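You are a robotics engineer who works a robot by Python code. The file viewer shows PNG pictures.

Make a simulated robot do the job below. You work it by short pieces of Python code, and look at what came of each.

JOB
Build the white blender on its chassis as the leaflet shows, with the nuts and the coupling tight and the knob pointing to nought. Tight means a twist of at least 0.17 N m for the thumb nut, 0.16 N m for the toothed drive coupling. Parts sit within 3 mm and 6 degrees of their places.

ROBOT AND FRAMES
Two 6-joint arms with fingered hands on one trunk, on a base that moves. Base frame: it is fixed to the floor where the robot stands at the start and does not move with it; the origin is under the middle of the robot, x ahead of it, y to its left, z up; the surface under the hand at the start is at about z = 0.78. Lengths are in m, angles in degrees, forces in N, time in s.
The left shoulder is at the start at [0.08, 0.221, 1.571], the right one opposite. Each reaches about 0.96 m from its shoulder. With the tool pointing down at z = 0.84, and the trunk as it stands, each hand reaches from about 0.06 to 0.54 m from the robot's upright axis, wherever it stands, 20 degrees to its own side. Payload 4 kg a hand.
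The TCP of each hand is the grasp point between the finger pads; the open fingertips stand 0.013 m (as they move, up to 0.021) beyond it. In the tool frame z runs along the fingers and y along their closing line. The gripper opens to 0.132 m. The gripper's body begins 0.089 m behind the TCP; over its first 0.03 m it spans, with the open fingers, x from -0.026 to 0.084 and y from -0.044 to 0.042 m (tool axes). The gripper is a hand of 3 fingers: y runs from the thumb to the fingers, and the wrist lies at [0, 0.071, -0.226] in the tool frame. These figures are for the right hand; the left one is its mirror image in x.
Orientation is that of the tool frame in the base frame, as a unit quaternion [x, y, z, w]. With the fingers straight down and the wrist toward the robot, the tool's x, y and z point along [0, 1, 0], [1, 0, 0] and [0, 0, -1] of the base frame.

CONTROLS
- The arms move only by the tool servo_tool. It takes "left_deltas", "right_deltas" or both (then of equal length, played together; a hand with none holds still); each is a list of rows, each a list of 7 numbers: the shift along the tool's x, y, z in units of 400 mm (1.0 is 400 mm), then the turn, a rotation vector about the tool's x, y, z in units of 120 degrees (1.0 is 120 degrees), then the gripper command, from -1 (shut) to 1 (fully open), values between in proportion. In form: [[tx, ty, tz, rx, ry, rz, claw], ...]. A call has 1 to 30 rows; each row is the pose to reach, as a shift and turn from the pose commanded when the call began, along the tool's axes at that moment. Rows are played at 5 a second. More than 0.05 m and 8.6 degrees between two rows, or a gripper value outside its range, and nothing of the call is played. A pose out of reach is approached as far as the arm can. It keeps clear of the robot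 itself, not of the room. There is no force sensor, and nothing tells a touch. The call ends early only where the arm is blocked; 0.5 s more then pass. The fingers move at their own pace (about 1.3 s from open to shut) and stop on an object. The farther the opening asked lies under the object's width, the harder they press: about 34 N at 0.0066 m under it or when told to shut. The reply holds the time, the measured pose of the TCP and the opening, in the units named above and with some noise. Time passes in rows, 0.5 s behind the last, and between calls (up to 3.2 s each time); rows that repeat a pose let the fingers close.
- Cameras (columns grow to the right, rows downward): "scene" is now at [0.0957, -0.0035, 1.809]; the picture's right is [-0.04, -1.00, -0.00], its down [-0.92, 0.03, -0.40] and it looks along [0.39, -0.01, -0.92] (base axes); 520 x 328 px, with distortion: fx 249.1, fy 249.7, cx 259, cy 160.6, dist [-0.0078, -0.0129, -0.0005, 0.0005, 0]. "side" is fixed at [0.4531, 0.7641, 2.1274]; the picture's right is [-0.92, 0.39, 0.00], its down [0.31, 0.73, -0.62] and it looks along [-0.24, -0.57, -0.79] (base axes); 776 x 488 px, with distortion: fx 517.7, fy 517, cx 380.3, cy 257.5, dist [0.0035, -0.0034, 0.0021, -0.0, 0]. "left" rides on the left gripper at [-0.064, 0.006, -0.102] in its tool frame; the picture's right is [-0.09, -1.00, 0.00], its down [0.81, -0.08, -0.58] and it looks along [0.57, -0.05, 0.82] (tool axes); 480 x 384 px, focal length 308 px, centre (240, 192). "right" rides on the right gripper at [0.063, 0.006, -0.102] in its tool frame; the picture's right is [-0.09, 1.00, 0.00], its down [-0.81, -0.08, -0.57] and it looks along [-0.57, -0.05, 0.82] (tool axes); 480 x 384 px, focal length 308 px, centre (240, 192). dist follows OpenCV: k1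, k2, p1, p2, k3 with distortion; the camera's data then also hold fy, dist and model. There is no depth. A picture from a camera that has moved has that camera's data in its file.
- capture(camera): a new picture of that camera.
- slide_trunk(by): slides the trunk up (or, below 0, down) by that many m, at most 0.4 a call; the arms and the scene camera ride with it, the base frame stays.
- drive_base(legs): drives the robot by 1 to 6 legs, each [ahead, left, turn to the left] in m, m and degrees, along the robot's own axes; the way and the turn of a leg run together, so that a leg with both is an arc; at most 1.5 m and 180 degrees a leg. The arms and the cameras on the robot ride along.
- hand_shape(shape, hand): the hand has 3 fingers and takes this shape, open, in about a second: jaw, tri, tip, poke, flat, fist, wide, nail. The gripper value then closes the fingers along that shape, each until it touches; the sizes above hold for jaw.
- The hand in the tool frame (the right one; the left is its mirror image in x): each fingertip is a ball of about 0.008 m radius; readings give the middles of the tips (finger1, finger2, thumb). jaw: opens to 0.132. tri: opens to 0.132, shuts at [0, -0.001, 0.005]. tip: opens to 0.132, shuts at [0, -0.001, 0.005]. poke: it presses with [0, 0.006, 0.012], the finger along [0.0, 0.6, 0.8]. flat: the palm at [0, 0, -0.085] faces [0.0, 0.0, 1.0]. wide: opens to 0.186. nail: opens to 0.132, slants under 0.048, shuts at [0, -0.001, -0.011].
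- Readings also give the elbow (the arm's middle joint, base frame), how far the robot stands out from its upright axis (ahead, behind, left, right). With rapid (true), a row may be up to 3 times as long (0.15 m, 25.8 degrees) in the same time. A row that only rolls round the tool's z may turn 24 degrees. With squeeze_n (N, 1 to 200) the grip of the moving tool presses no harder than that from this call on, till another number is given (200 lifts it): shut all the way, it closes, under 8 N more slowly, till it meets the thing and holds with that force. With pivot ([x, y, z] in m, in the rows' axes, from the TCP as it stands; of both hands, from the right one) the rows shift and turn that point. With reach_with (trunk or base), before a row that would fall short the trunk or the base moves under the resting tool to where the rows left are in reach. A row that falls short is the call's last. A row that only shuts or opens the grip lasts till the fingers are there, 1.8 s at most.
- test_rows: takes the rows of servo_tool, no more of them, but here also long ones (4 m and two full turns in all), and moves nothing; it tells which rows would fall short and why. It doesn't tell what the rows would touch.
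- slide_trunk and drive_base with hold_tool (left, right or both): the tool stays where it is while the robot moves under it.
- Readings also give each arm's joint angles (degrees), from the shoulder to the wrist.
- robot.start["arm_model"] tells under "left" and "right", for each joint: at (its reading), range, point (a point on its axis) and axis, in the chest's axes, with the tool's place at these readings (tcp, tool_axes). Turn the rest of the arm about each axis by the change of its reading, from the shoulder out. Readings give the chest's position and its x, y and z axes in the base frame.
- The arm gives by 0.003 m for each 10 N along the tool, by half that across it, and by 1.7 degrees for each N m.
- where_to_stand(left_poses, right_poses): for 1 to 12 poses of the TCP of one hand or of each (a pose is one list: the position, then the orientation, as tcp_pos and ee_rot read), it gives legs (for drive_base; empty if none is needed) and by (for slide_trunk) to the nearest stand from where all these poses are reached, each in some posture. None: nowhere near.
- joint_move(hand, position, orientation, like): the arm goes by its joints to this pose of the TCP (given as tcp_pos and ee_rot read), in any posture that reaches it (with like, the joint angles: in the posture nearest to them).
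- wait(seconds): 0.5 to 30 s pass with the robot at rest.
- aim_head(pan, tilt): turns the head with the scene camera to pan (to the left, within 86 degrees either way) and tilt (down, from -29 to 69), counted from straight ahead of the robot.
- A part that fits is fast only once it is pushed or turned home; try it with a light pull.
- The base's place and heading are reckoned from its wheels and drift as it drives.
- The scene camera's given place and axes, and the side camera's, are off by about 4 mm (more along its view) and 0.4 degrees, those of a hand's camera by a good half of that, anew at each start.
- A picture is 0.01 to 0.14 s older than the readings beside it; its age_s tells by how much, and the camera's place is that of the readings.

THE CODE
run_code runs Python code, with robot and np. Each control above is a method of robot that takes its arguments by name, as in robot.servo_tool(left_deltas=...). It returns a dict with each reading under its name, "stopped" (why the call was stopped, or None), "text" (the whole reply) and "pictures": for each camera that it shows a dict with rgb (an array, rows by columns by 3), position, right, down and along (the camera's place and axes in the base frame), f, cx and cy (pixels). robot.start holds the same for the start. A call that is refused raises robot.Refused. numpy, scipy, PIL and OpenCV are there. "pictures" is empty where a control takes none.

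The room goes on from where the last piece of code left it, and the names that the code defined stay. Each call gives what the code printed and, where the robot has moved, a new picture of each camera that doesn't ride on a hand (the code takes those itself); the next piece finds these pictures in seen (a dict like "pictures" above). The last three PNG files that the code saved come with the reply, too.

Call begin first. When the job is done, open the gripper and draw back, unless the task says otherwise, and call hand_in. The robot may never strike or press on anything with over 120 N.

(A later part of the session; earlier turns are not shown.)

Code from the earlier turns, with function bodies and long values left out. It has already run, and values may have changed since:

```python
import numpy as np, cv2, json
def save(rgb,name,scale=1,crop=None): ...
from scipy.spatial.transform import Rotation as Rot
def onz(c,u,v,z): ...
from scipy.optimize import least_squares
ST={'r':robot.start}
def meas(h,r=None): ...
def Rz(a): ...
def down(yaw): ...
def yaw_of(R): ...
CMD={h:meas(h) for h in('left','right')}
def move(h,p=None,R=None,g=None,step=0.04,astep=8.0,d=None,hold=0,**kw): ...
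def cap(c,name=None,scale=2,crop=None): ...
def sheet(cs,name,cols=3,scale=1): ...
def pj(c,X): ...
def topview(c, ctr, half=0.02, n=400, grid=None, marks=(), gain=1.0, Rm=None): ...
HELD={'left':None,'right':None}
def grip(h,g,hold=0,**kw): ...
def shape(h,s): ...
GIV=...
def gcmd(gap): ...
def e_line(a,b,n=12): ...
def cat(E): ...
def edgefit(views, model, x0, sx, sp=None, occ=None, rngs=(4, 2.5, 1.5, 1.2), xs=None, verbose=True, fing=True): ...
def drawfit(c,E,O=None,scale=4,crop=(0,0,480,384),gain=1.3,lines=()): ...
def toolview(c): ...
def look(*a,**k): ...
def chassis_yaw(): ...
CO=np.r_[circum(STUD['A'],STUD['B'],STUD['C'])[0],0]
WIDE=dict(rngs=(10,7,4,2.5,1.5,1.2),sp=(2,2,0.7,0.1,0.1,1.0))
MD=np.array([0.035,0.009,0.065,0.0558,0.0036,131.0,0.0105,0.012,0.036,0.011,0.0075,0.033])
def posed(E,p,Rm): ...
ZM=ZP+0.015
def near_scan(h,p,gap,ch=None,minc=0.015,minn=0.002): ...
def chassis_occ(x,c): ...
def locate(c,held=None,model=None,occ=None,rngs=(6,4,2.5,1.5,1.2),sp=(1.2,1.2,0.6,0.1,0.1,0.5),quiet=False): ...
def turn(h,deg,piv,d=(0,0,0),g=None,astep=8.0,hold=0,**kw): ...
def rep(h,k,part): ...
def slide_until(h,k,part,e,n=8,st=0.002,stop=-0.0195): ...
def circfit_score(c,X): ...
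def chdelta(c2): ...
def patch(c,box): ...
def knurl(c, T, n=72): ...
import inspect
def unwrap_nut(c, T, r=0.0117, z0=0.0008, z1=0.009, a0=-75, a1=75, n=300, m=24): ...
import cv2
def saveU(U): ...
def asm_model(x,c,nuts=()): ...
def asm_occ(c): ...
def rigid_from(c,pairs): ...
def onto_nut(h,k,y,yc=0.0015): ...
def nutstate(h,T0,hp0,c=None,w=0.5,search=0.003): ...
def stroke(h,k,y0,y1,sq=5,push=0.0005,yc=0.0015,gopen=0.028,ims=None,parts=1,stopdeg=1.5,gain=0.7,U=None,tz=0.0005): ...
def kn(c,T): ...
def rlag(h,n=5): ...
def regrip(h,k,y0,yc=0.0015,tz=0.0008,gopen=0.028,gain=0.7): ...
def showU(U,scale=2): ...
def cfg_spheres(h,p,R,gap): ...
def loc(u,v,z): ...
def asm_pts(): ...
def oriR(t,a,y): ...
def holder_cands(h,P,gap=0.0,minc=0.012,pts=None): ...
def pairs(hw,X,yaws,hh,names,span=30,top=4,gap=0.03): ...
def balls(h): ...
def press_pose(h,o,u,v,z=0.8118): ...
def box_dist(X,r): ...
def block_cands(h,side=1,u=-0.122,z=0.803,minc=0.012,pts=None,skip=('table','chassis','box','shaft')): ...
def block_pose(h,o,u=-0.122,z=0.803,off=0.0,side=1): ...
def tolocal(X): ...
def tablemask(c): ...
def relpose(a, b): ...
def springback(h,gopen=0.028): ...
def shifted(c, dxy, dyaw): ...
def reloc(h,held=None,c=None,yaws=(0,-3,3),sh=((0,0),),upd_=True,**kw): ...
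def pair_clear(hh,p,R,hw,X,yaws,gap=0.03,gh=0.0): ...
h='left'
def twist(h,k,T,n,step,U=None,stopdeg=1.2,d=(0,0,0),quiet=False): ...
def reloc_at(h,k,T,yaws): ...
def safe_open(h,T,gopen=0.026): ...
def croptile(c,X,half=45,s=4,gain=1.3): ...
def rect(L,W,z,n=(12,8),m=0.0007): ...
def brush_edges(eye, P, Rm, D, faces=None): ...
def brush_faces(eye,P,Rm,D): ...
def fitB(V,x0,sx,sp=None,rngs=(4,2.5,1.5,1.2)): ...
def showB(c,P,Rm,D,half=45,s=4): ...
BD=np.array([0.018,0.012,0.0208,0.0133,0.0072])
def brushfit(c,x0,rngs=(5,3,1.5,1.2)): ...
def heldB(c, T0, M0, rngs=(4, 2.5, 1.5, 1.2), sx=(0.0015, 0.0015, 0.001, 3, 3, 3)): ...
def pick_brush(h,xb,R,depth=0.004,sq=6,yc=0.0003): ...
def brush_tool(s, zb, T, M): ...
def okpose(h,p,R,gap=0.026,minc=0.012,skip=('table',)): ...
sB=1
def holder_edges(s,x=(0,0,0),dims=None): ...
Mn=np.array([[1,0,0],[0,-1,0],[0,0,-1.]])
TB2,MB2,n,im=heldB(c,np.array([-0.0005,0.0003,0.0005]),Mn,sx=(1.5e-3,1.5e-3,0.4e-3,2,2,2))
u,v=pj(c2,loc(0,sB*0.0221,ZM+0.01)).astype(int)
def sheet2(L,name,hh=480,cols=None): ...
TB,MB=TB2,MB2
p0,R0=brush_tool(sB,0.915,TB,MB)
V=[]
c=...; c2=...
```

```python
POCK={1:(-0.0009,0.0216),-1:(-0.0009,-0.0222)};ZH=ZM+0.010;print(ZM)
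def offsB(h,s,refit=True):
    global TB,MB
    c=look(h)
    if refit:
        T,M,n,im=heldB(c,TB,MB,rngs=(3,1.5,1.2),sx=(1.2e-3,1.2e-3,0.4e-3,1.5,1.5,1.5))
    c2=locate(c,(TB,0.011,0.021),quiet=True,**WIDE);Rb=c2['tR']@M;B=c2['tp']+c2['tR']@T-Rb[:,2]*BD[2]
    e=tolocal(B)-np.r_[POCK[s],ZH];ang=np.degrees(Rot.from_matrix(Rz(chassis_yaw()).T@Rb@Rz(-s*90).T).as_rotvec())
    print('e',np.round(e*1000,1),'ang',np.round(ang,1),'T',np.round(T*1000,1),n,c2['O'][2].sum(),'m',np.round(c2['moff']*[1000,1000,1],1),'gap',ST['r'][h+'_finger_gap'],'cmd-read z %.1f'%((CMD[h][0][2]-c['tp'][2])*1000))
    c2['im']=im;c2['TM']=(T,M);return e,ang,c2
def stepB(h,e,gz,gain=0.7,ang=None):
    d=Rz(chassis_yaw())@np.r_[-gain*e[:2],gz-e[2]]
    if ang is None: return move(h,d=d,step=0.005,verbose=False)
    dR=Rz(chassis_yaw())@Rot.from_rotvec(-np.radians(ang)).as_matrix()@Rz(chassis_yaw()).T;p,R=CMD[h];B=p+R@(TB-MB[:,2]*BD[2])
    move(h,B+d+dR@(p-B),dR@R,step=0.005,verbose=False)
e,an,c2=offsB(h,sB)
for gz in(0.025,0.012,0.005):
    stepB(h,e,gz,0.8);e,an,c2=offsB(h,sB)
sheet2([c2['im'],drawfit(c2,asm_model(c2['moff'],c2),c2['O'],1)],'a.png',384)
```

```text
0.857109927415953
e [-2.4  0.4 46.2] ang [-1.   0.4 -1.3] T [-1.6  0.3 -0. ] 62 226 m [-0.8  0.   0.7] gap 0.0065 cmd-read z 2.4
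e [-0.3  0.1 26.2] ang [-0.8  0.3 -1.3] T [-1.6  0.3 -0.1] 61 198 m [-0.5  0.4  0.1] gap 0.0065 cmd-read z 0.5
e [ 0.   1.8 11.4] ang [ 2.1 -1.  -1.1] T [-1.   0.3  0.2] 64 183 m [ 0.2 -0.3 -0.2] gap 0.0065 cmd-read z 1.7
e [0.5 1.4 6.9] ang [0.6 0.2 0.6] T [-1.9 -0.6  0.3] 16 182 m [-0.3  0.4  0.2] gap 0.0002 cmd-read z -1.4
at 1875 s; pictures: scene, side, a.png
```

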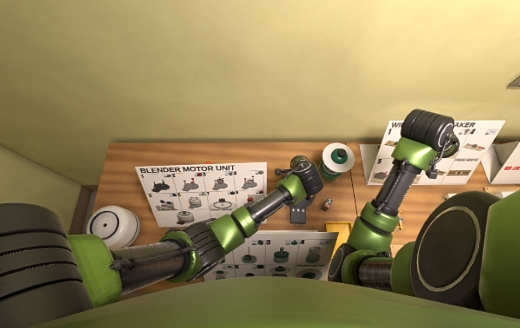

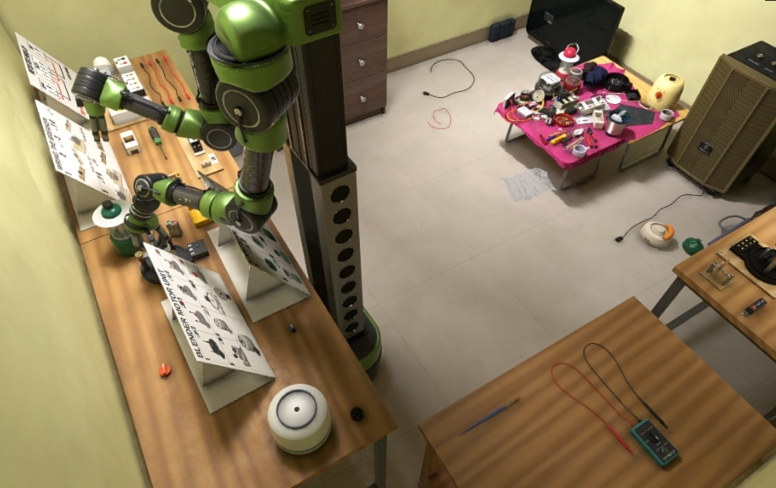

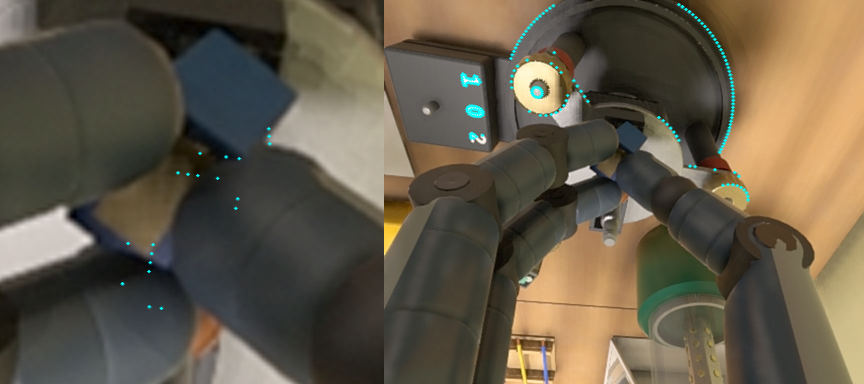

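```python
c=look(h);print(c['tp'],CMD[h][0],c['tips'],ST['r'][h+'_finger_gap']);c2=locate(c,(TB,0.014,0.03),**WIDE)
im=cv2.resize(c['rgb'][100:220,180:300],None,fx=8,fy=8,interpolation=cv2.INTER_CUBIC);im=np.clip(255*(im/255.)**(1/1.6),0,255).astype(np.uint8)
save(im,'a.png')
```

```text
[ 0.6835 -0.4183  0.8963] [ 0.6879 -0.4194  0.8942] [[-0.012   0.0103  0.0055]
 [ 0.0118  0.0024  0.0044]
 [-0.0004 -0.0038  0.0019]] 0.0002
[n 187 mad 0.26 d [ 0.   0.5 -0.6] 0.2 m [-0.2  0.1  0.1]]
at 1876 s; pictures: scene, side, a.png
```

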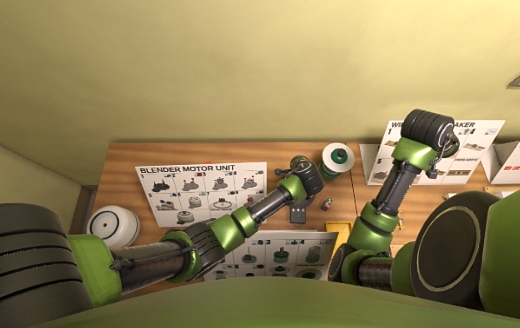

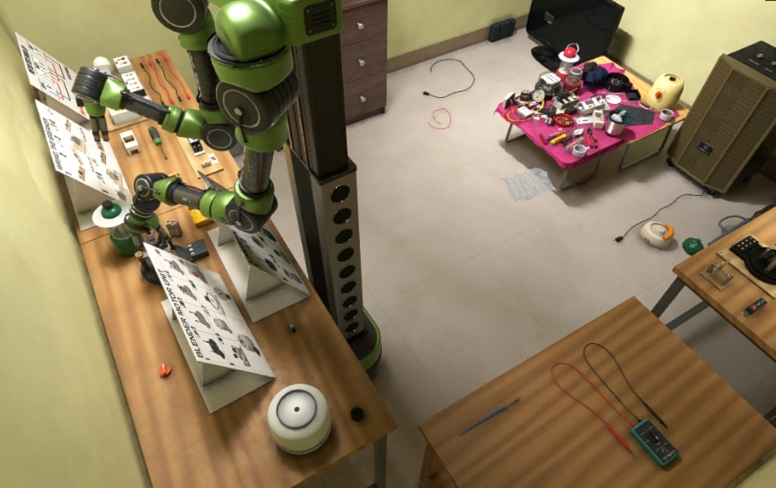

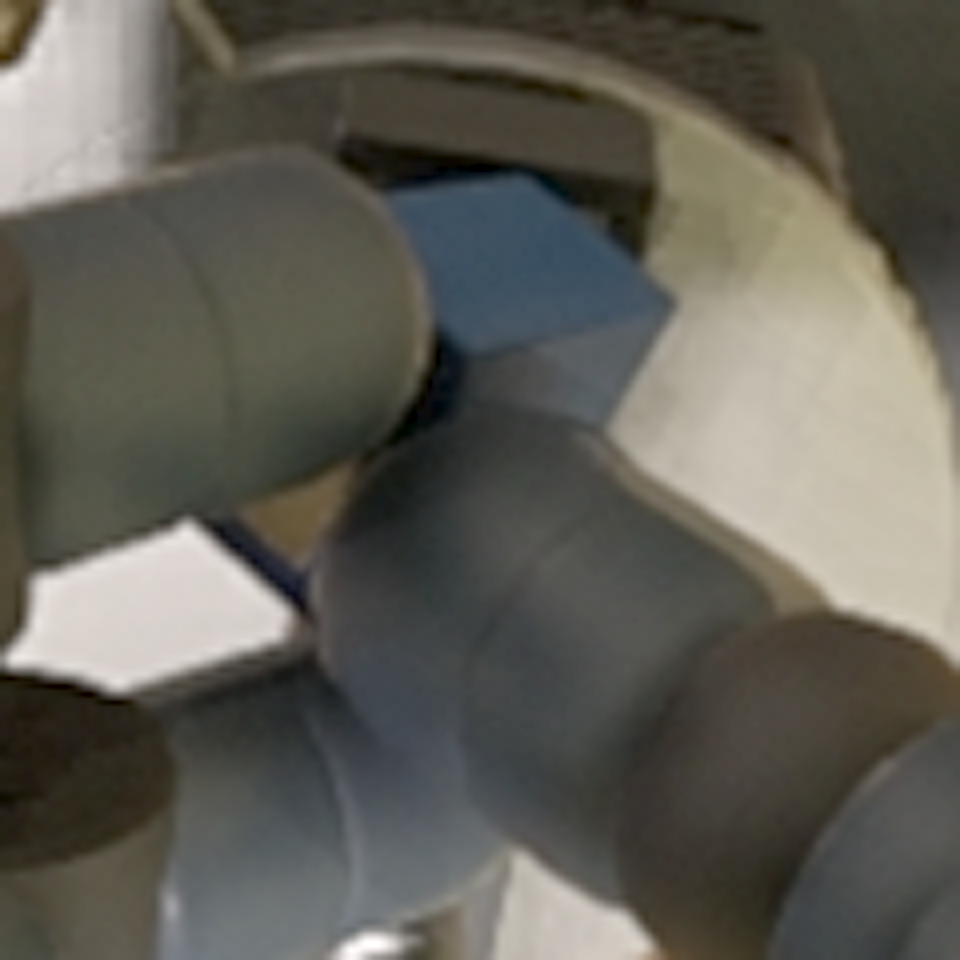

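```python
z8=lambda u,v:np.array([180+u/8,100+v/8])
L_,W_,H_=BD[:3];a_,b_=L_/2,W_/2
def bp(x,P): return x[:3]*1e-3+np.array(P)@(Rot.from_rotvec(np.radians(x[3:])).as_matrix()@Rz(chassis_yaw()-90)).T+loc(0,0.0216,0.88)
def pl(c,x,P,Q,uv):
    A,B=pj(c,bp(x,[P,Q]));d=(B-A)/np.linalg.norm(B-A);return d[0]*(uv-A)[1]-d[1]*(uv-A)[0]
# brush y: +y is 90 deg left of the carbon direction; picture right = -tool y = +u = brush +y
def res(x):
    r=list(pj(c2,bp(x,[(-a_,-b_,-H_)]))[0]-z8(530,175))+list(pj(c2,bp(x,[(-a_,b_,-H_)]))[0]-z8(678,303))+list(0.5*(pj(c2,bp(x,[(-a_,b_,0)]))[0]-z8(462,358)))
    r+=[pl(c2,x,(-a_,-b_,-H_),(-a_,-b_,0),z8(385,192)),pl(c2,x,(-a_,b_,-H_),(a_,b_,-H_),z8(610,425)),pl(c2,x,(a_,-b_,0),(a_,b_,0),z8(200,522)),pl(c2,x,(a_,-b_,0),(a_,b_,0),z8(305,612))]
    return r
best=min((least_squares(res,[0,0,z,rx,ry,rz]) for z in(0,8) for rx in(-15,15) for ry in(-25,25) for rz in(-40,40)),key=lambda s:s.cost);x=best.x;print(np.round(x,1),best.cost)
cor=[(i*a_,j*b_,z) for z in(0,-H_) for i in(1,-1) for j in(1,-1)];print(np.round((tolocal(bp(x,cor))-[0,0,ZM])*1000,1))
print('tips',np.round((tolocal(c2['tp']+c['tips']@c2['tR'].T)-[0,0,ZM])*1000,1))
Cn=bp(x,cor);E=[e_line(Cn[i],Cn[j],14) for i,j in[(0,1),(1,3),(3,2),(2,0),(4,5),(5,7),(7,6),(6,4),(0,4),(1,5),(2,6),(3,7)]]
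save(drawfit(c2,E+holder_edges(1,(-0.0009,-0.0005,0)),None,6,(180,100,300,220),1.6),'a.png')
```

```text
[ -9.6   1.9   3.7  -0.7 -38.2 -16.4] 0.3999195247120645
[[ -7.5  14.2  30. ]
 [-16.5  17.1  22.6]
 [ -2.4  31.4  30.6]
 [-11.4  34.3  23.2]
 [  5.   11.   13.6]
 [ -4.   13.9   6.3]
 [ 10.1  28.3  14.2]
 [  1.1  31.2   6.8]]
tips [[-12.7  32.5  33.1]
 [ -3.4   9.2  34.3]
 [  2.1  21.8  36.6]]
at 1876 s; pictures: a.png
```

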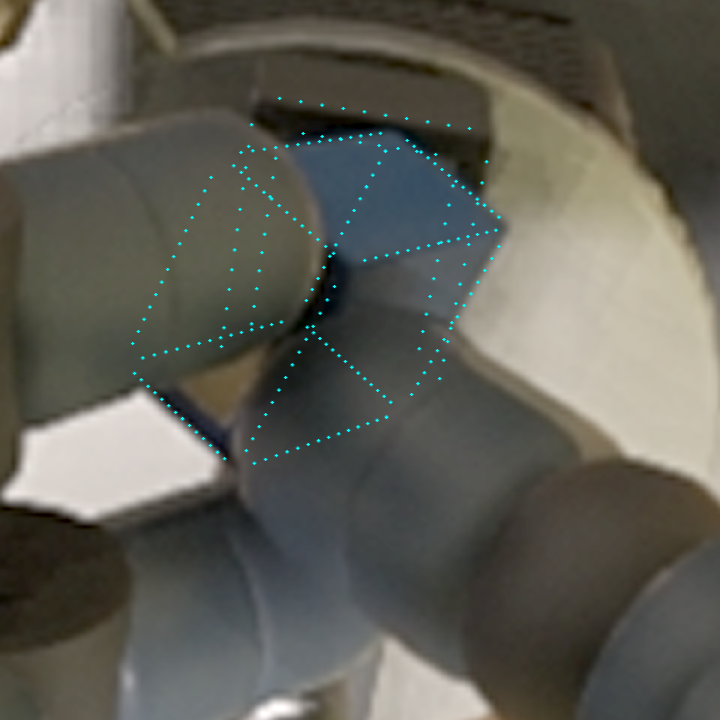

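```python
move(h,d=(0,0,0.006),step=0.001,verbose=False);c1=look(h)
move(h,d=(0,0,0.018),step=0.003,verbose=False);HELD[h]=None
grip(h,gcmd(0.03));c=look(h)
def zoom(c,box=(180,80,300,200),s=4,g=1.6):
    im=cv2.resize(c['rgb'][box[1]:box[3],box[0]:box[2]],None,fx=s,fy=s,interpolation=cv2.INTER_CUBIC);return np.clip(255*(im/255.)**(1/g),0,255).astype(np.uint8)
sheet2([zoom(c1,(180,90,300,210)),zoom(c,(180,70,300,190))],'a.png',600)
```

```text
at 1881 s; pictures: scene, side, a.png
```

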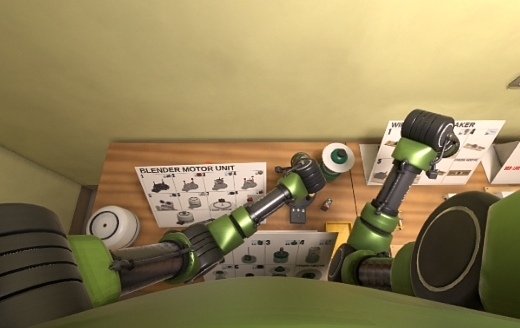

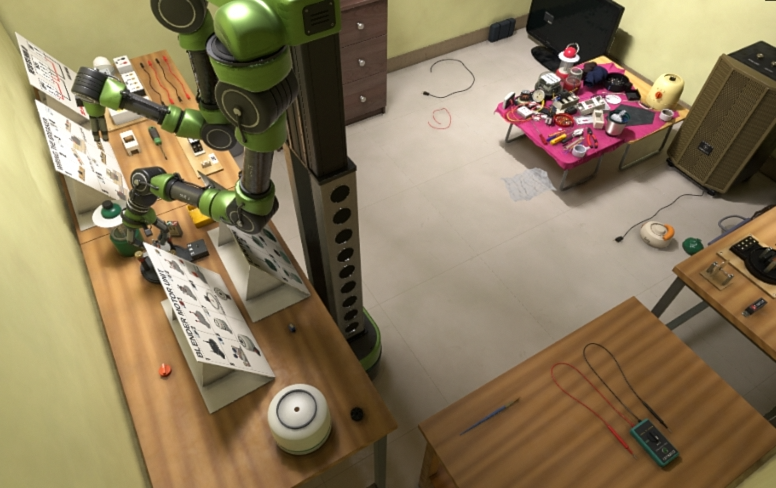

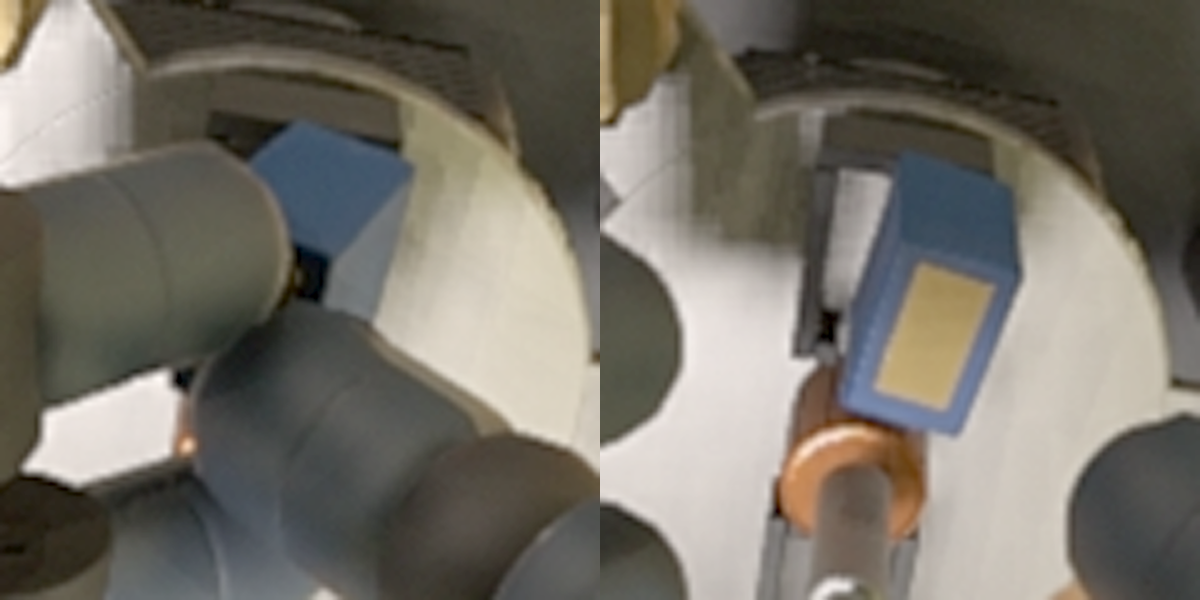

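```python
def brush6(c2,P0,R0,sx=(2e-3,2e-3,0.7e-3,3,3,6),rngs=(5,3,1.5,1.2),starts=((0,0,0),)):
    g=lambda x:Rot.from_rotvec(np.radians(x[3:])).as_matrix()@R0;F=brush_faces(c2['position'],P0,R0,BD);best=None
    for dx,dy,dz in starts:
        x,cs,O,sd=edgefit([c2],lambda x,c:brush_edges(c['position'],x[:3],g(x),BD,F),np.r_[P0+[dx,dy,0],0,0,dz],sx,rngs=rngs,verbose=False)
        E=brush_edges(c2['position'],x[:3],g(x),BD,F);q,nn,ok=O[0];r=((pj(c2,cat(E)[0])-q)*nn).sum(1);n=(ok&(np.abs(r)<0.6)).sum()
        if best is None or n>best[0]: best=(n,x,E)
    n,x,E=best;u,v=pj(c2,x[:3]-g(x)[:,2]*0.008).astype(int)
    return x[:3],g(x),n,drawfit(c2,E,None,5,(u-45,v-45,u+45,v+45))
def showpose(s,P,Rb): print('top',np.round((tolocal(P)-np.r_[POCK[s],ZM])*1000,1),'bottom',np.round((tolocal(P-Rb[:,2]*BD[2])-np.r_[POCK[s],ZM])*1000,1),'ang',np.round(np.degrees(Rot.from_matrix(Rz(chassis_yaw()).T@Rb@Rz(-s*90).T).as_rotvec()),1))
c2=locate(c,**WIDE);print()
P0=onz(c2,180+(935-600)/5,70+337/5,ZH+BD[2])
P,Rb,n,im=brush6(c2,P0,Rz(chassis_yaw()-90-10),starts=((0,0,0),(0,0,-4),(0,0,4)));showpose(1,P,Rb);print(n)
save(im,'a.png')
for s in('tip','tri','nail','poke'):
    robot_r=shape('right',s)
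    o=[]
    for g in(0.03,0.012,0.0):
        r=grip('right',gcmd(g),hold=1);o.append((r['right_finger_gap'],np.round(np.array(r['right_fingertips'])*1000,1).tolist()))
    print(s,o)
shape('right','jaw');grip('right',gcmd(0.036))
```

```text
[n 187 mad 0.27 d [-0.5  1.2 -0.4] 0.5 m [-0.2 -0.8 -0.2]]
top [ 3.8  1.9 30.2] bottom [4.  2.8 9.4] ang [ 2.6 -0.3 -6.4]
80
tip [(0.0304, [[12.4, 22.5, 4.3], [-12.0, 21.2, 4.6], [0.4, -22.6, 3.9]]), (0.0108, [[12.6, 11.3, 4.7], [-11.6, 10.7, 4.2], [-0.2, -12.1, 2.9]]), (0.0, [[12.1, -0.8, 2.6], [-12.4, -1.1, 1.6], [-0.1, 1.2, -0.8]])]
tri [(0.0298, [[11.9, 21.9, 4.5], [-11.6, 21.9, 4.8], [0.0, -23.6, 3.5]]), (0.0116, [[12.1, 12.1, 5.4], [-11.9, 11.5, 5.2], [-0.1, -13.6, 2.9]]), (0.0, [[12.3, -1.1, 1.8], [-12.8, -0.6, 1.8], [0.3, 3.0, -1.1]])]
nail [(0.0303, [[11.6, 22.8, -10.8], [-11.6, 23.1, -11.7], [-0.2, -24.0, -11.3]]), (0.0122, [[12.0, 13.8, -11.1], [-12.4, 12.5, -10.7], [-0.4, -13.5, -12.8]]), (0.0001, [[11.9, -0.7, -13.0], [-12.1, -0.1, -12.7], [-0.1, 0.2, -17.1]])]
poke [(0.0001, [[12.7, 14.3, -21.5], [-12.2, 12.8, -22.2], [-0.6, 26.1, -14.4]]), (0.0001, [[12.7, 14.3, -21.5], [-12.2, 12.8, -22.2], [-0.6, 26.1, -14.4]]), (0.0001, [[12.7, 14.3, -21.5], [-12.2, 12.8, -22.2], [-0.6, 26.1, -14.4]])]
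at 1915 s; pictures: scene, side, a.png
```

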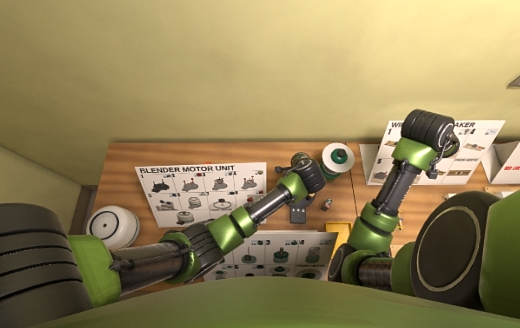

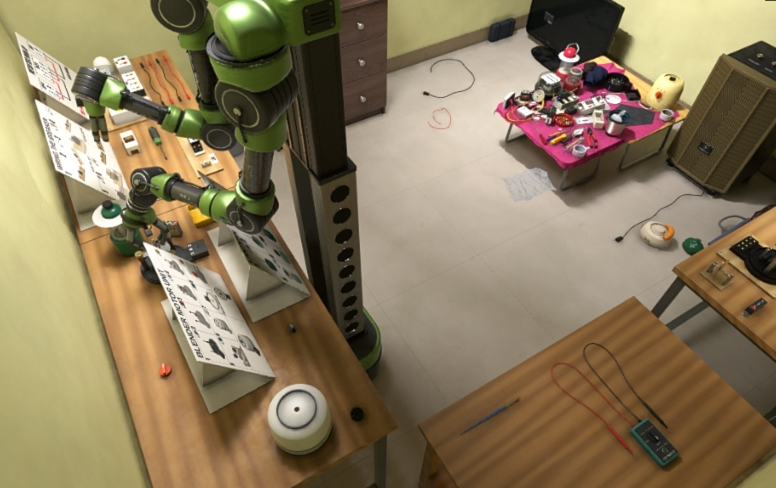

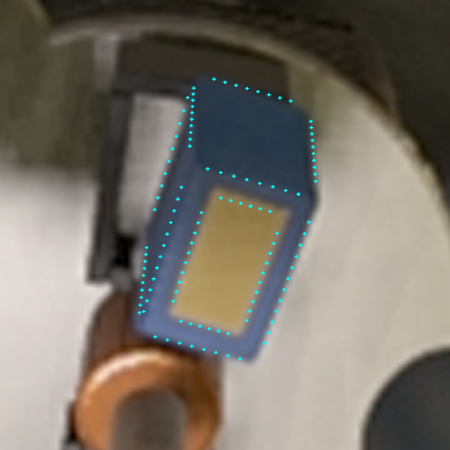

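```python
def brush_on_holder(h,s,P,Rb,**kw):
    c=look(h);c2=locate(c,(c['tR'].T@(P-c['tp']),0.011,0.021),quiet=True,**WIDE);P,Rb,n,im=brush6(c2,P,Rb,**kw);showpose(s,P,Rb);return P,Rb,n,im,c2
yb=np.degrees(np.arctan2(Rb[1,0],Rb[0,0]));Rb=Rz(yb);P[2]=ZH+BD[2]-0.0002;R=down(yb-90);grip(h,gcmd(0.024),squeeze_n=200)
def goal(P,dz): return P+[0,0,-0.0055+dz]-R@[0,0.0003,0.0045]
move(h,CMD[h][0]+np.r_[(goal(P,0)-c2['tp'])[:2],goal(P,0.02)[2]-c2['tp'][2]],R,step=0.005,verbose=False)
for dz in(0.008,0,0):
    P,Rb,n,im,c2=brush_on_holder(h,1,P,Rz(yb),sx=(2e-3,2e-3,0.3e-3,0.7,0.7,4));e=c2['tp']-goal(P,dz);print('  err',np.round(e*1000,1),n)
    if np.linalg.norm(e)>0.0006: move(h,d=-e*[0.7,0.7,0.9],step=0.004,verbose=False)
P,Rb,n,im,c2=brush_on_holder(h,1,P,Rz(yb),sx=(2e-3,2e-3,0.3e-3,0.7,0.7,4));TB=c2['tR'].T@(P-c2['tp']);MB=c2['tR'].T@Rb;print(np.round(TB*1000,1))
save(im,'a.png')
```

```text
top [ 3.4  1.8 30.5] bottom [3.5 1.8 9.7] ang [ 0.1 -0.2 -8.3]
  err [-0.3 -1.8 11.8] 72
top [ 3.5  1.8 30.5] bottom [3.6 2.3 9.7] ang [ 1.3 -0.  -8.2]
  err [-0.9  0.4  9.1] 72
top [ 3.4  1.8 30.4] bottom [3.4 1.8 9.6] ang [ 0.1 -0.  -8.6]
  err [0.9 0.2 1.5] 71
top [ 3.4  2.4 30.5] bottom [3.4 2.7 9.7] ang [ 0.7  0.  -8.5]
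[-0.2  1.  -0.5]
at 1922 s; pictures: scene, side, a.png
```

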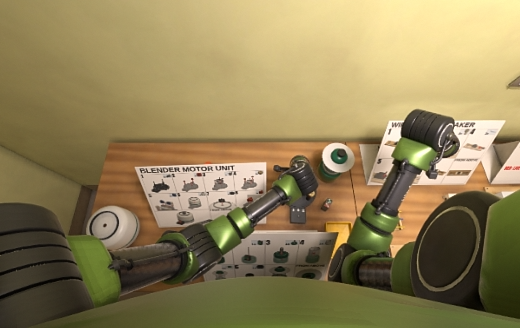

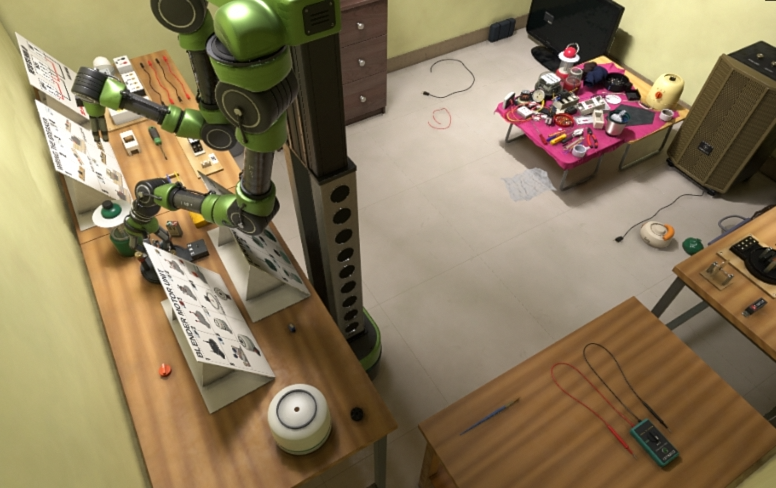

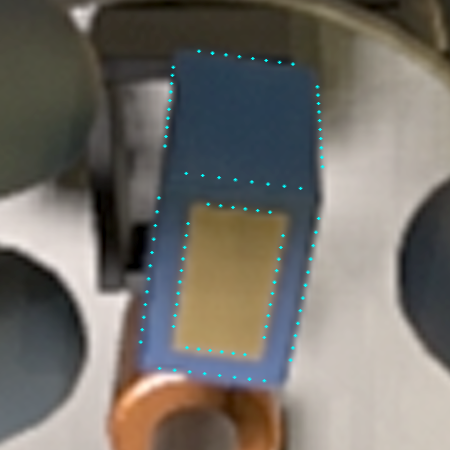

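```python
move(h,d=(0,0,-0.0007),verbose=False)
r=grip(h,gcmd(0.008),hold=3,squeeze_n=5);print(r[h+'_finger_gap'],r[h+'_fingertips'])
TB[1]=0.0003;TB[2]-=0.0007
e,an,c2=offsB(h,1)
move(h,d=(0,0,0.0025),step=0.001,verbose=False);TB,MB=c2['TM']
e,an,c2=offsB(h,1);print(ST['r'][h+'_fingertips'])
save(c2['im'],'a.png')
```

```text
0.0094 [[-0.0117, 0.011, 0.0051], [0.012, 0.0107, 0.0053], [0.0004, -0.0114, 0.0028]]
e [ 5.4  3.4 -0. ] ang [  1.8  -2.7 -11. ] T [-1.6  0.3 -1.4] 48 173 m [ 0.3 -0.4 -0.2] gap 0.0097 cmd-read z -1.2
e [4.6 5.1 2.3] ang [  4.2  -2.6 -11.8] T [-1.2  0.4 -1.9] 51 173 m [ 0.1 -0.5 -0.4] gap 0.0097 cmd-read z -0.2
[[-0.0112, 0.0109, 0.0045], [0.0123, 0.0102, 0.0045], [0.0004, -0.0114, 0.0028]]
at 1926 s; pictures: scene, side, a.png
```

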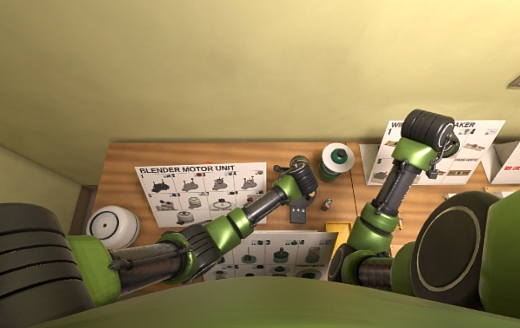

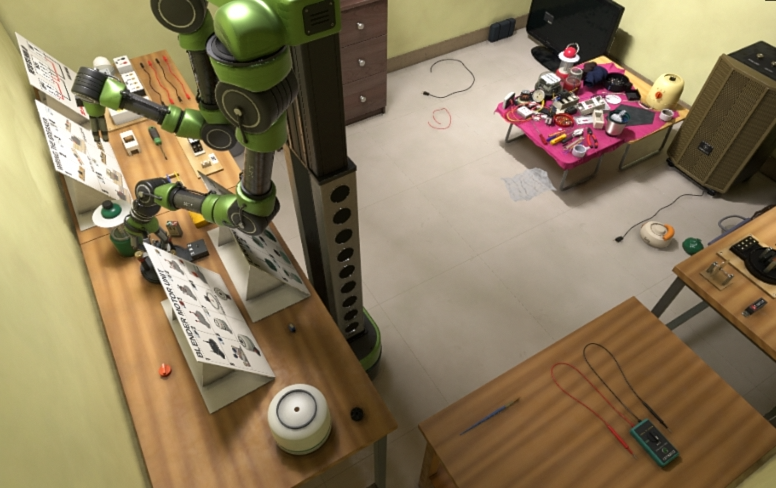

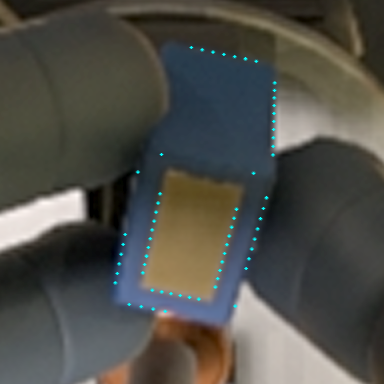

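```python
def offsB(h,s,tz=None):
    global TB,MB
    c=look(h);T0=TB.copy()
    if tz is not None: T0[2]=tz
    T,M,n,im=heldB(c,T0,MB,rngs=(3,1.5,1.2),sx=(1.2e-3,1.2e-3,0.2e-3,2,2,2))
    c2=locate(c,(TB,0.011,0.021),quiet=True,**WIDE);Rb=c2['tR']@M;B=c2['tp']+c2['tR']@T-Rb[:,2]*BD[2]
    e=tolocal(B)-np.r_[POCK[s],ZH];ang=np.degrees(Rot.from_matrix(Rz(chassis_yaw()).T@Rb@Rz(-s*90).T).as_rotvec())
    print('e',np.round(e*1000,1),'ang',np.round(ang,1),'T',np.round(T*1000,1),n,c2['O'][2].sum(),'ch',np.round(chdelta(c2)[0]*1000,1),'gap',ST['r'][h+'_finger_gap'],'cmd-read z %.1f'%((CMD[h][0][2]-c['tp'][2])*1000))
    u,v=pj(c2,B).astype(int);E=posed(brush_edges(toolview(c)['position'],T,M,BD),c2['tp'],c2['tR'])
    c2['im']=drawfit(c2,E+holder_edges(s,(POCK[s][0],POCK[s][1]-s*0.0221,0)),None,6,(u-40,v-40,u+40,v+45),1.5);c2['TM']=(T,M);c2['n']=n
    if n>40: TB,MB=T,M
    return e,ang,c2
TZ=-0.0012
e,an,c2=offsB(h,1,TZ)
stepB(h,e,0.003,0.85,ang=an*[0.6,0.6,1]);e,an,c2=offsB(h,1,TZ)
stepB(h,e,0.002,0.7,ang=an*[0.5,0.5,0.8]);e,an,c2=offsB(h,1,TZ)
save(c2['im'],'a.png')
```

```text
e [4.5 4.9 1.8] ang [  4.7  -2.5 -12. ] T [-0.8  0.4 -1.4] 52 179 ch [ 0.2 -1.3] gap 0.0097 cmd-read z -0.2
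e [1.6 0.5 4.2] ang [ 1.4 -1.7 -1.3] T [-0.6  0.7 -1.2] 30 183 ch [-0.2 -1.4] gap 0.0095 cmd-read z -1.2
e [-1.7  0.9  1.5] ang [ 1.6  0.8 -5.7] T [-1.7  1.4 -1.2] 51 185 ch [-0.8 -1.2] gap 0.0088 cmd-read z -1.1
at 1930 s; pictures: scene, side, a.png
```

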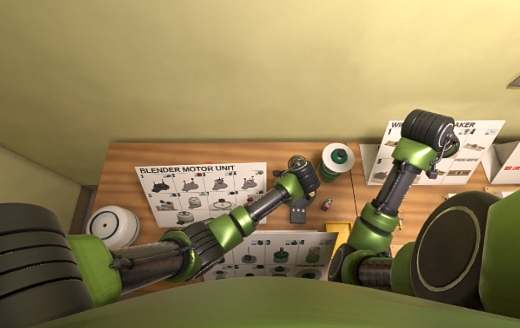

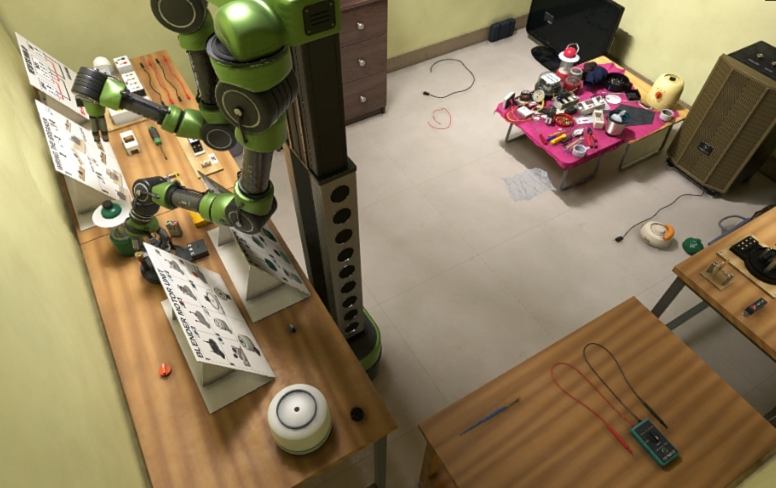

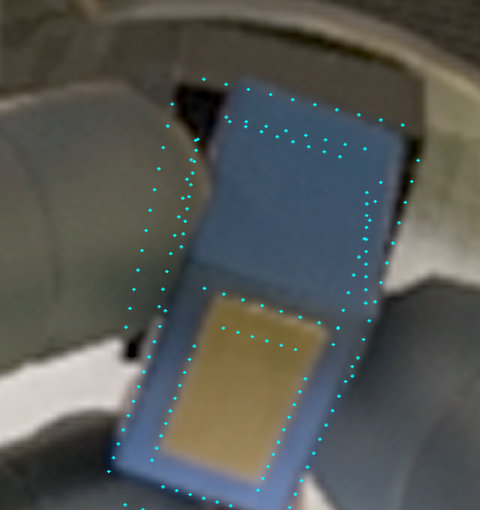

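```python
def corner_fit(c,pts,P0,R0,sz=0.0008):
    def f(x):
        Rm=Rot.from_rotvec(np.radians(x[3:])).as_matrix()@R0;P=P0+x[:3]*1e-3
        return np.r_[np.concatenate([(pj(c,P+Rm@np.array(q))-uv)/0.5 for q,uv in pts]),x[2]*1e-3/sz]
    s=least_squares(f,np.zeros(6));x=s.x;print('cost %.1f'%s.cost);return P0+x[:3]*1e-3,Rot.from_rotvec(np.radians(x[3:])).as_matrix()@R0
c=c2['raw'];B=c2['tp']+c2['tR']@(c2['TM'][0]-c2['TM'][1][:,2]*BD[2]);u0,v0=pj(c2,B).astype(int)-40
z6=lambda u,v:np.array([u0+u/6,v0+v/6])
pts=[((-a_,-b_,-H_),z6(240,78)),((-a_,b_,-H_),z6(403,135)),((-a_,-b_,0),z6(195,258)),((-a_,b_,0),z6(378,318)),((a_,-b_,0),z6(111,464)),((-0.00665,-0.0036,0),z6(213,294)),((-0.00665,0.0036,0),z6(330,328)),((0.00665,-0.0036,0),z6(160,448)),((0.00665,0.0036,0),z6(261,482))]
P,Rb=corner_fit(c2,pts,c2['tp']+c2['tR']@TB,c2['tR']@MB);showpose(1,P,Rb)
P,Rb,n,im=brush6(c2,P,Rb,sx=(1e-3,1e-3,0.3e-3,2,2,2),rngs=(2,1.5,1.2));showpose(1,P,Rb);print(n)
TB=c2['tR'].T@(P-c2['tp']);MB=c2['tR'].T@Rb;print(np.round(TB*1000,1),np.round(np.degrees(Rot.from_matrix(MB@Mn.T).as_rotvec()),1))
print('tips',np.round((tolocal(c2['tp']+c['tips']@c2['tR'].T)-[0,0,ZM])*1000,1),c['tips'])
sheet2([im,zoom(c,(170,90,310,250))],'a.png',600)
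```

```text
cost 7.8
top [-1.   2.1 31.6] bottom [ 0.1  3.9 11. ] ang [ 5.3 -2.8 -5.9]
top [-1.1  1.9 31.8] bottom [ 0.3  4.2 11.2] ang [ 6.7 -3.6 -5.7]
60
[-3.3  0.9 -0.8] [  6.1 -10.5  12.6]
tips [[-13.   31.3  26.3]
 [ -8.    7.3  28. ]
 [ 10.5  21.   27.9]] [[-0.0127  0.0106  0.0045]
 [ 0.0118  0.0085  0.0043]
 [ 0.0004 -0.0114  0.0028]]
at 1930 s; pictures: a.png
```

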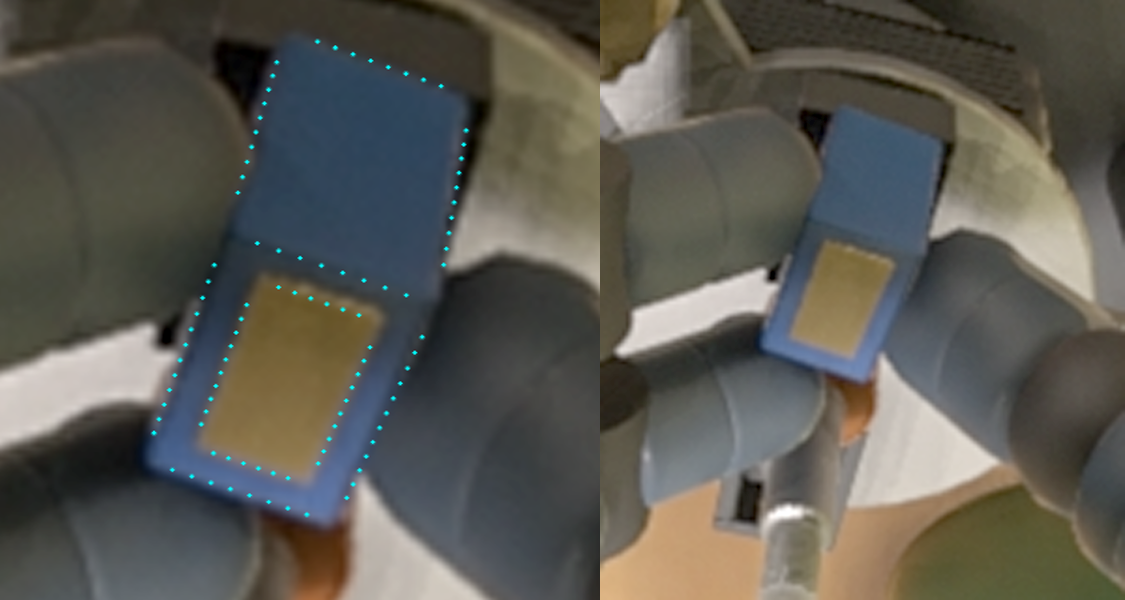

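```python
Rc=Rz(chassis_yaw())
move(h,d=Rc@[-0.0038,0.0005,0.0005],step=0.0015,verbose=False)
e,an,c2=offsB(h,1);im1=c2['im']
print('tips',np.round((tolocal(c2['tp']+c2['raw']['tips']@c2['tR'].T)-[0,0,ZM])*1000,1))
save(im1,'a.png')
```

```text
Traceback (most recent call last):
  File "code221", line 3, in <module>
    e,an,c2=offsB(h,1);im1=c2['im']
            ~~~~~^^^^^
  File "code219", line 3, in offsB
    c=look(h);T0=TB.copy()
  File "code68", line 5, in look
    def look(*a,**k): return prep(_look(*a,**k))
                                  ~~~~~^^^^^^^^
  File "code42", line 9, in look
    Rg=Rot.from_matrix(Rc(g).T@GIV[h][1]).as_matrix();Ra=Rot.from_matrix(np.array([R,Rg])).mean().as_matrix();pg=g['position']-Ra@GIV[h][0]
                       ~~^^^
TypeError: 'numpy.ndarray' object is not callable
at 1932 s; pictures: scene, side
```

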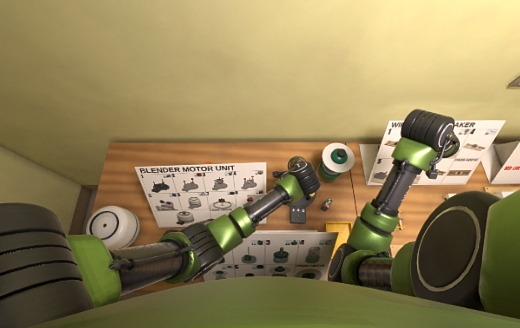

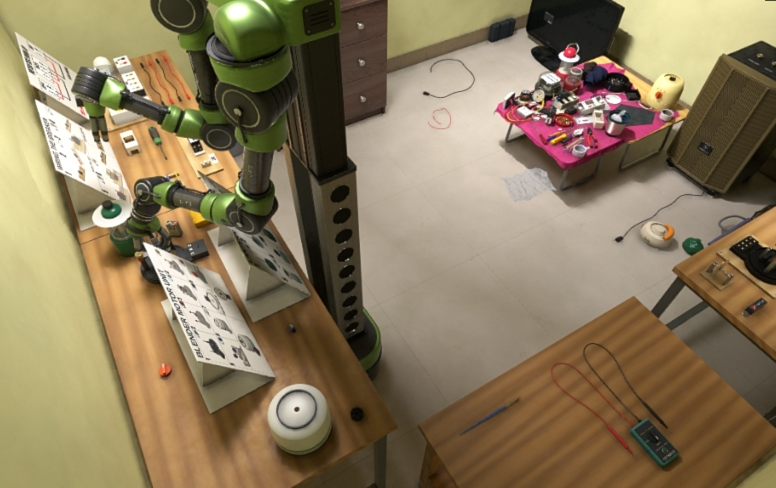

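```python
def Rc(c): return np.array([c['right'],c['down'],c['along']])
g_=cap('left');print(np.round(Rc(g_).T@GIV['left'][1]-meas('left')[1],3))
import types,builtins,dis
def gnames(co):
    s={i.argval for i in dis.get_instructions(co) if i.opname=='LOAD_GLOBAL'}
    for k_ in co.co_consts:
        if isinstance(k_,types.CodeType): s|=gnames(k_)
    return s
USED={}
for n_,f_ in list(globals().items()):
    if inspect.isfunction(f_) and f_.__code__.co_filename.startswith('code'):
        for g_ in gnames(f_.__code__):
            if not hasattr(builtins,g_): USED.setdefault(g_,[]).append(n_)
print({k_:(type(globals().get(k_)).__name__,v_[:2]) for k_,v_ in USED.items() if not(inspect.isfunction(globals().get(k_)) or inspect.ismodule(globals().get(k_)))})
print('short fn names',[k_ for k_ in USED if inspect.isfunction(globals().get(k_)) and len(k_)<=5])
```

```text
[[-0.     0.    -0.002]
 [ 0.     0.    -0.001]
 [ 0.001  0.002  0.   ]]
{'ST': ('dict', ['upd', 'meas']), 'Rot': ('type', ['meas', 'chest']), 'AM': ('dict', ['fk', 'ik']), 'IDX': ('list', ['ik', 'check']), 'RD': ('ndarray', ['down']), 'CMD': ('dict', ['sync', 'rows_for']), 'GR': ('dict', ['play', 'move']), 'robot': ('Robot', ['play', 'cap']), 'TREES': ('dict', ['retree', 'clearance']), 'OB': ('dict', ['retree', 'other']), 'cKDTree': ('type', ['retree', 'near_scan']), 'CAMR': ('NoneType', ['measx']), 'c2': ('dict', ['res']), 'b_': ('float64', ['res']), 'a_': ('float64', ['res']), 'H_': ('float64', ['res']), 'MOUNT': ('dict', ['setmount', 'mkcam']), 'UV': ('ndarray', ['stand']), 'GN': ('tuple', ['mkgrid']), 'GS': ('float', ['mkgrid', 'gd']), 'GO': ('ndarray', ['mkgrid', 'gd']), 'GRID': ('ndarray', ['gd']), 'ARMR': ('ndarray', ['evalposes', 'arm_spheres']), 'YS': ('ndarray', ['yawok', 'runs']), 'RS': ('ndarray',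 ['yawok', 'scan']), 'WT': ('list', ['tomap', 'frommap']), 'CYL': ('dict', ['clear_q', 'move_chassis']), 'ZT': ('float', ['clear_q', 'block_cands']), 'OTH': ('dict', ['plan', 'vcheck']), 'HELD': ('dict', ['plan', 'pick_disc']), 'S3': ('dict', ['s3']), 'HC': ('dict', ['pairs']), 'XP': ('dict', ['studlines', 'move_chassis']), 'o': ('list', ['studlines']), 'ConvexHull': ('type', ['silh', 'motor_maskimg']), 'CO': ('ndarray', ['chassis_occ', 'chassis_yaw']), 'MOFF': ('ndarray', ['locate', 'asm_model']), 'STUD': ('dict', ['gromlines', 'ch_occ']), 'ZP': ('float64', ['gromlines', 'ch_model']), 'CH': ('ndarray', ['ch_model', 'ch_occ']), 'GON': ('list', ['ch_occ', 'seat_grommet']), 'WIDE': ('dict', ['seat_grommet', 'onto_nut']), 'GIV': ('dict', ['_look']), 'MD': ('ndarray', ['mm', 'mm2']), 'sel': ('list', ['mm2']), 'MT0': ('tuple', ['motor_held']), 'M2': ('tuple', ['pnp_motor']), 'ZM': ('float64', ['asm_model', 'asm_occ']), 'DIG': ('tuple', ['asm_model']), 'NUTZ': ('dict', ['asm_model', 'asm_occ']), 'ZS': ('float', ['nutstate', 'stroke']), 'LAST': ('dict', ['nutstate', 'stroke']), 'NS': ('dict', ['stroke', 'onto_nut']), 'ORR': ('ndarray', ['holder_cands']), 'ORI': ('list', ['holder_cands']), 'ORR2': ('ndarray', ['block_cands']), 'ORI2': ('list', ['block_cands']), 'BD': ('ndarray', ['brushfit', 'heldB']), 'ZB': ('float', ['brushfit', 'pick_brush']), 'TB': ('ndarray', ['offsB', 'stepB']), 'MB': ('ndarray', ['offsB', 'stepB']), 'POCK': ('dict', ['offsB', 'showpose']), 'ZH': ('float64', ['offsB']), 'R': ('ndarray', ['goal']), 'u0': ('int64', ['z6']), 'v0': ('int64', ['z6'])}
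short fn names ['K', 'Rc', 'ray', 'proj', 'fk', 'chest', 'Rz', 'meas', 'sync', 'upd', 'play', 'save', 'quad', 'ik', 'fkw', 'jplan', 'bp', 'pj', 'Rax', 'BLpt', 'ang', 'rotm', 'wrap', 'move', 'cap', 'samp', 'z8', 'pl', 'prep', '_look', 'mkcam', 'other', 'jgo', 'down', 'chat', 'ikv', 'gd', 'fkv', 'runs', 'tomap', 'ik1', 'plan', 'onz', 'ring', 'adj', 'cat', 'e_far', 'tiltm', 'look', 'offs', 'grip', 'gcmd', 'wait', 'posed', 'mm', 'lean', 'cyl', 'rep', 'kn', 'turn', 'loc', 'balls', 'oriR', 'sheet', 'rect', 'heldB']
at 1932 s; pictures: none, as the robot has not moved
```

```python
e,an,c2=offsB(h,1);im1=c2['im']
print('tips',np.round((tolocal(c2['tp']+c2['raw']['tips']@c2['tR'].T)-[0,0,ZM])*1000,1))
save(im1,'a.png')
```

```text
e [-4.6  4.6  0.7] ang [ 6.7 -4.1 -5.1] T [-3.5  2.3 -0.8] 37 181 ch [-0.1 -1.8] gap 0.0061 cmd-read z -0.0
tips [[-16.6  31.6  25.7]
 [-12.2   7.2  27.2]
 [  7.6  21.4  26.6]]
at 1932 s; pictures: scene, side, a.png
```

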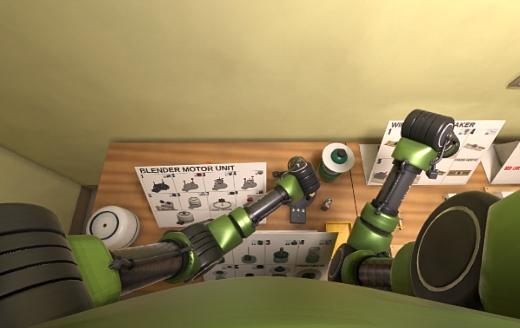

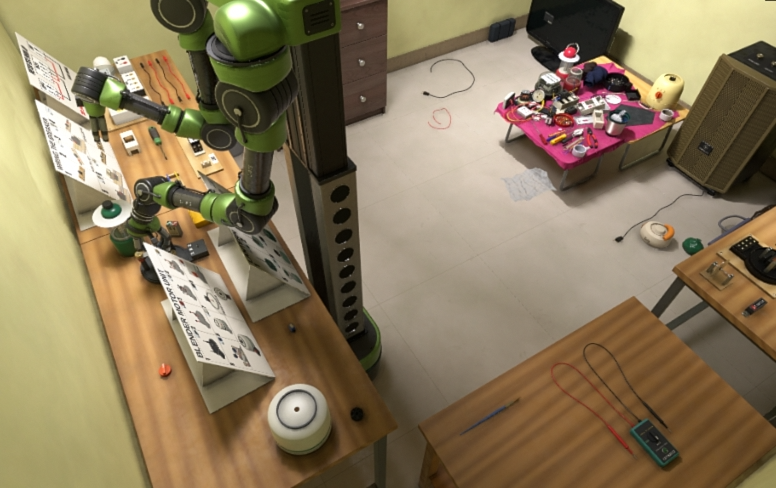

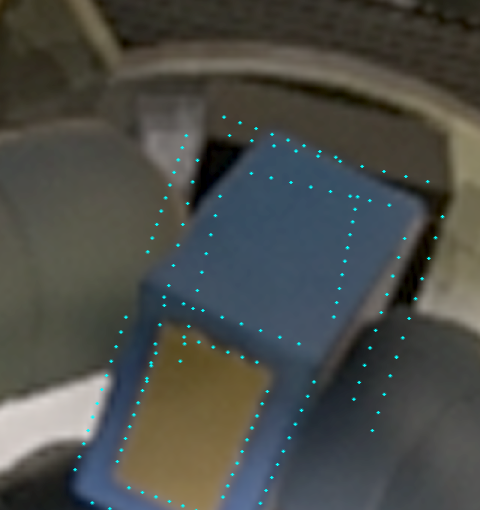

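```python
Rch=Rz(chassis_yaw())
move(h,d=Rch@[0.0035,0.001,0],step=0.0015,verbose=False);c1=look(h)
grip(h,gcmd(0.016),hold=1,squeeze_n=200);c0=look(h)
grip(h,gcmd(0.024));move(h,d=(0,0,0.02),step=0.004,verbose=False)
Rv=down(chassis_yaw()+180);move(h,loc(0,0.024,0.912),Rv,astep=4,verbose=False)
c=look(h);c2=locate(c,**WIDE)
sheet2([zoom(c1,(180,100,300,220)),zoom(c0,(180,100,300,220)),zoom(c,(180,70,300,190))],'a.png',480)
```

```text
[n 191 mad 0.31 d [-0.   1.1 -1.1] 0.4 m [ 0.2 -0.3  0.1]]
at 1939 s; pictures: scene, side, a.png
```

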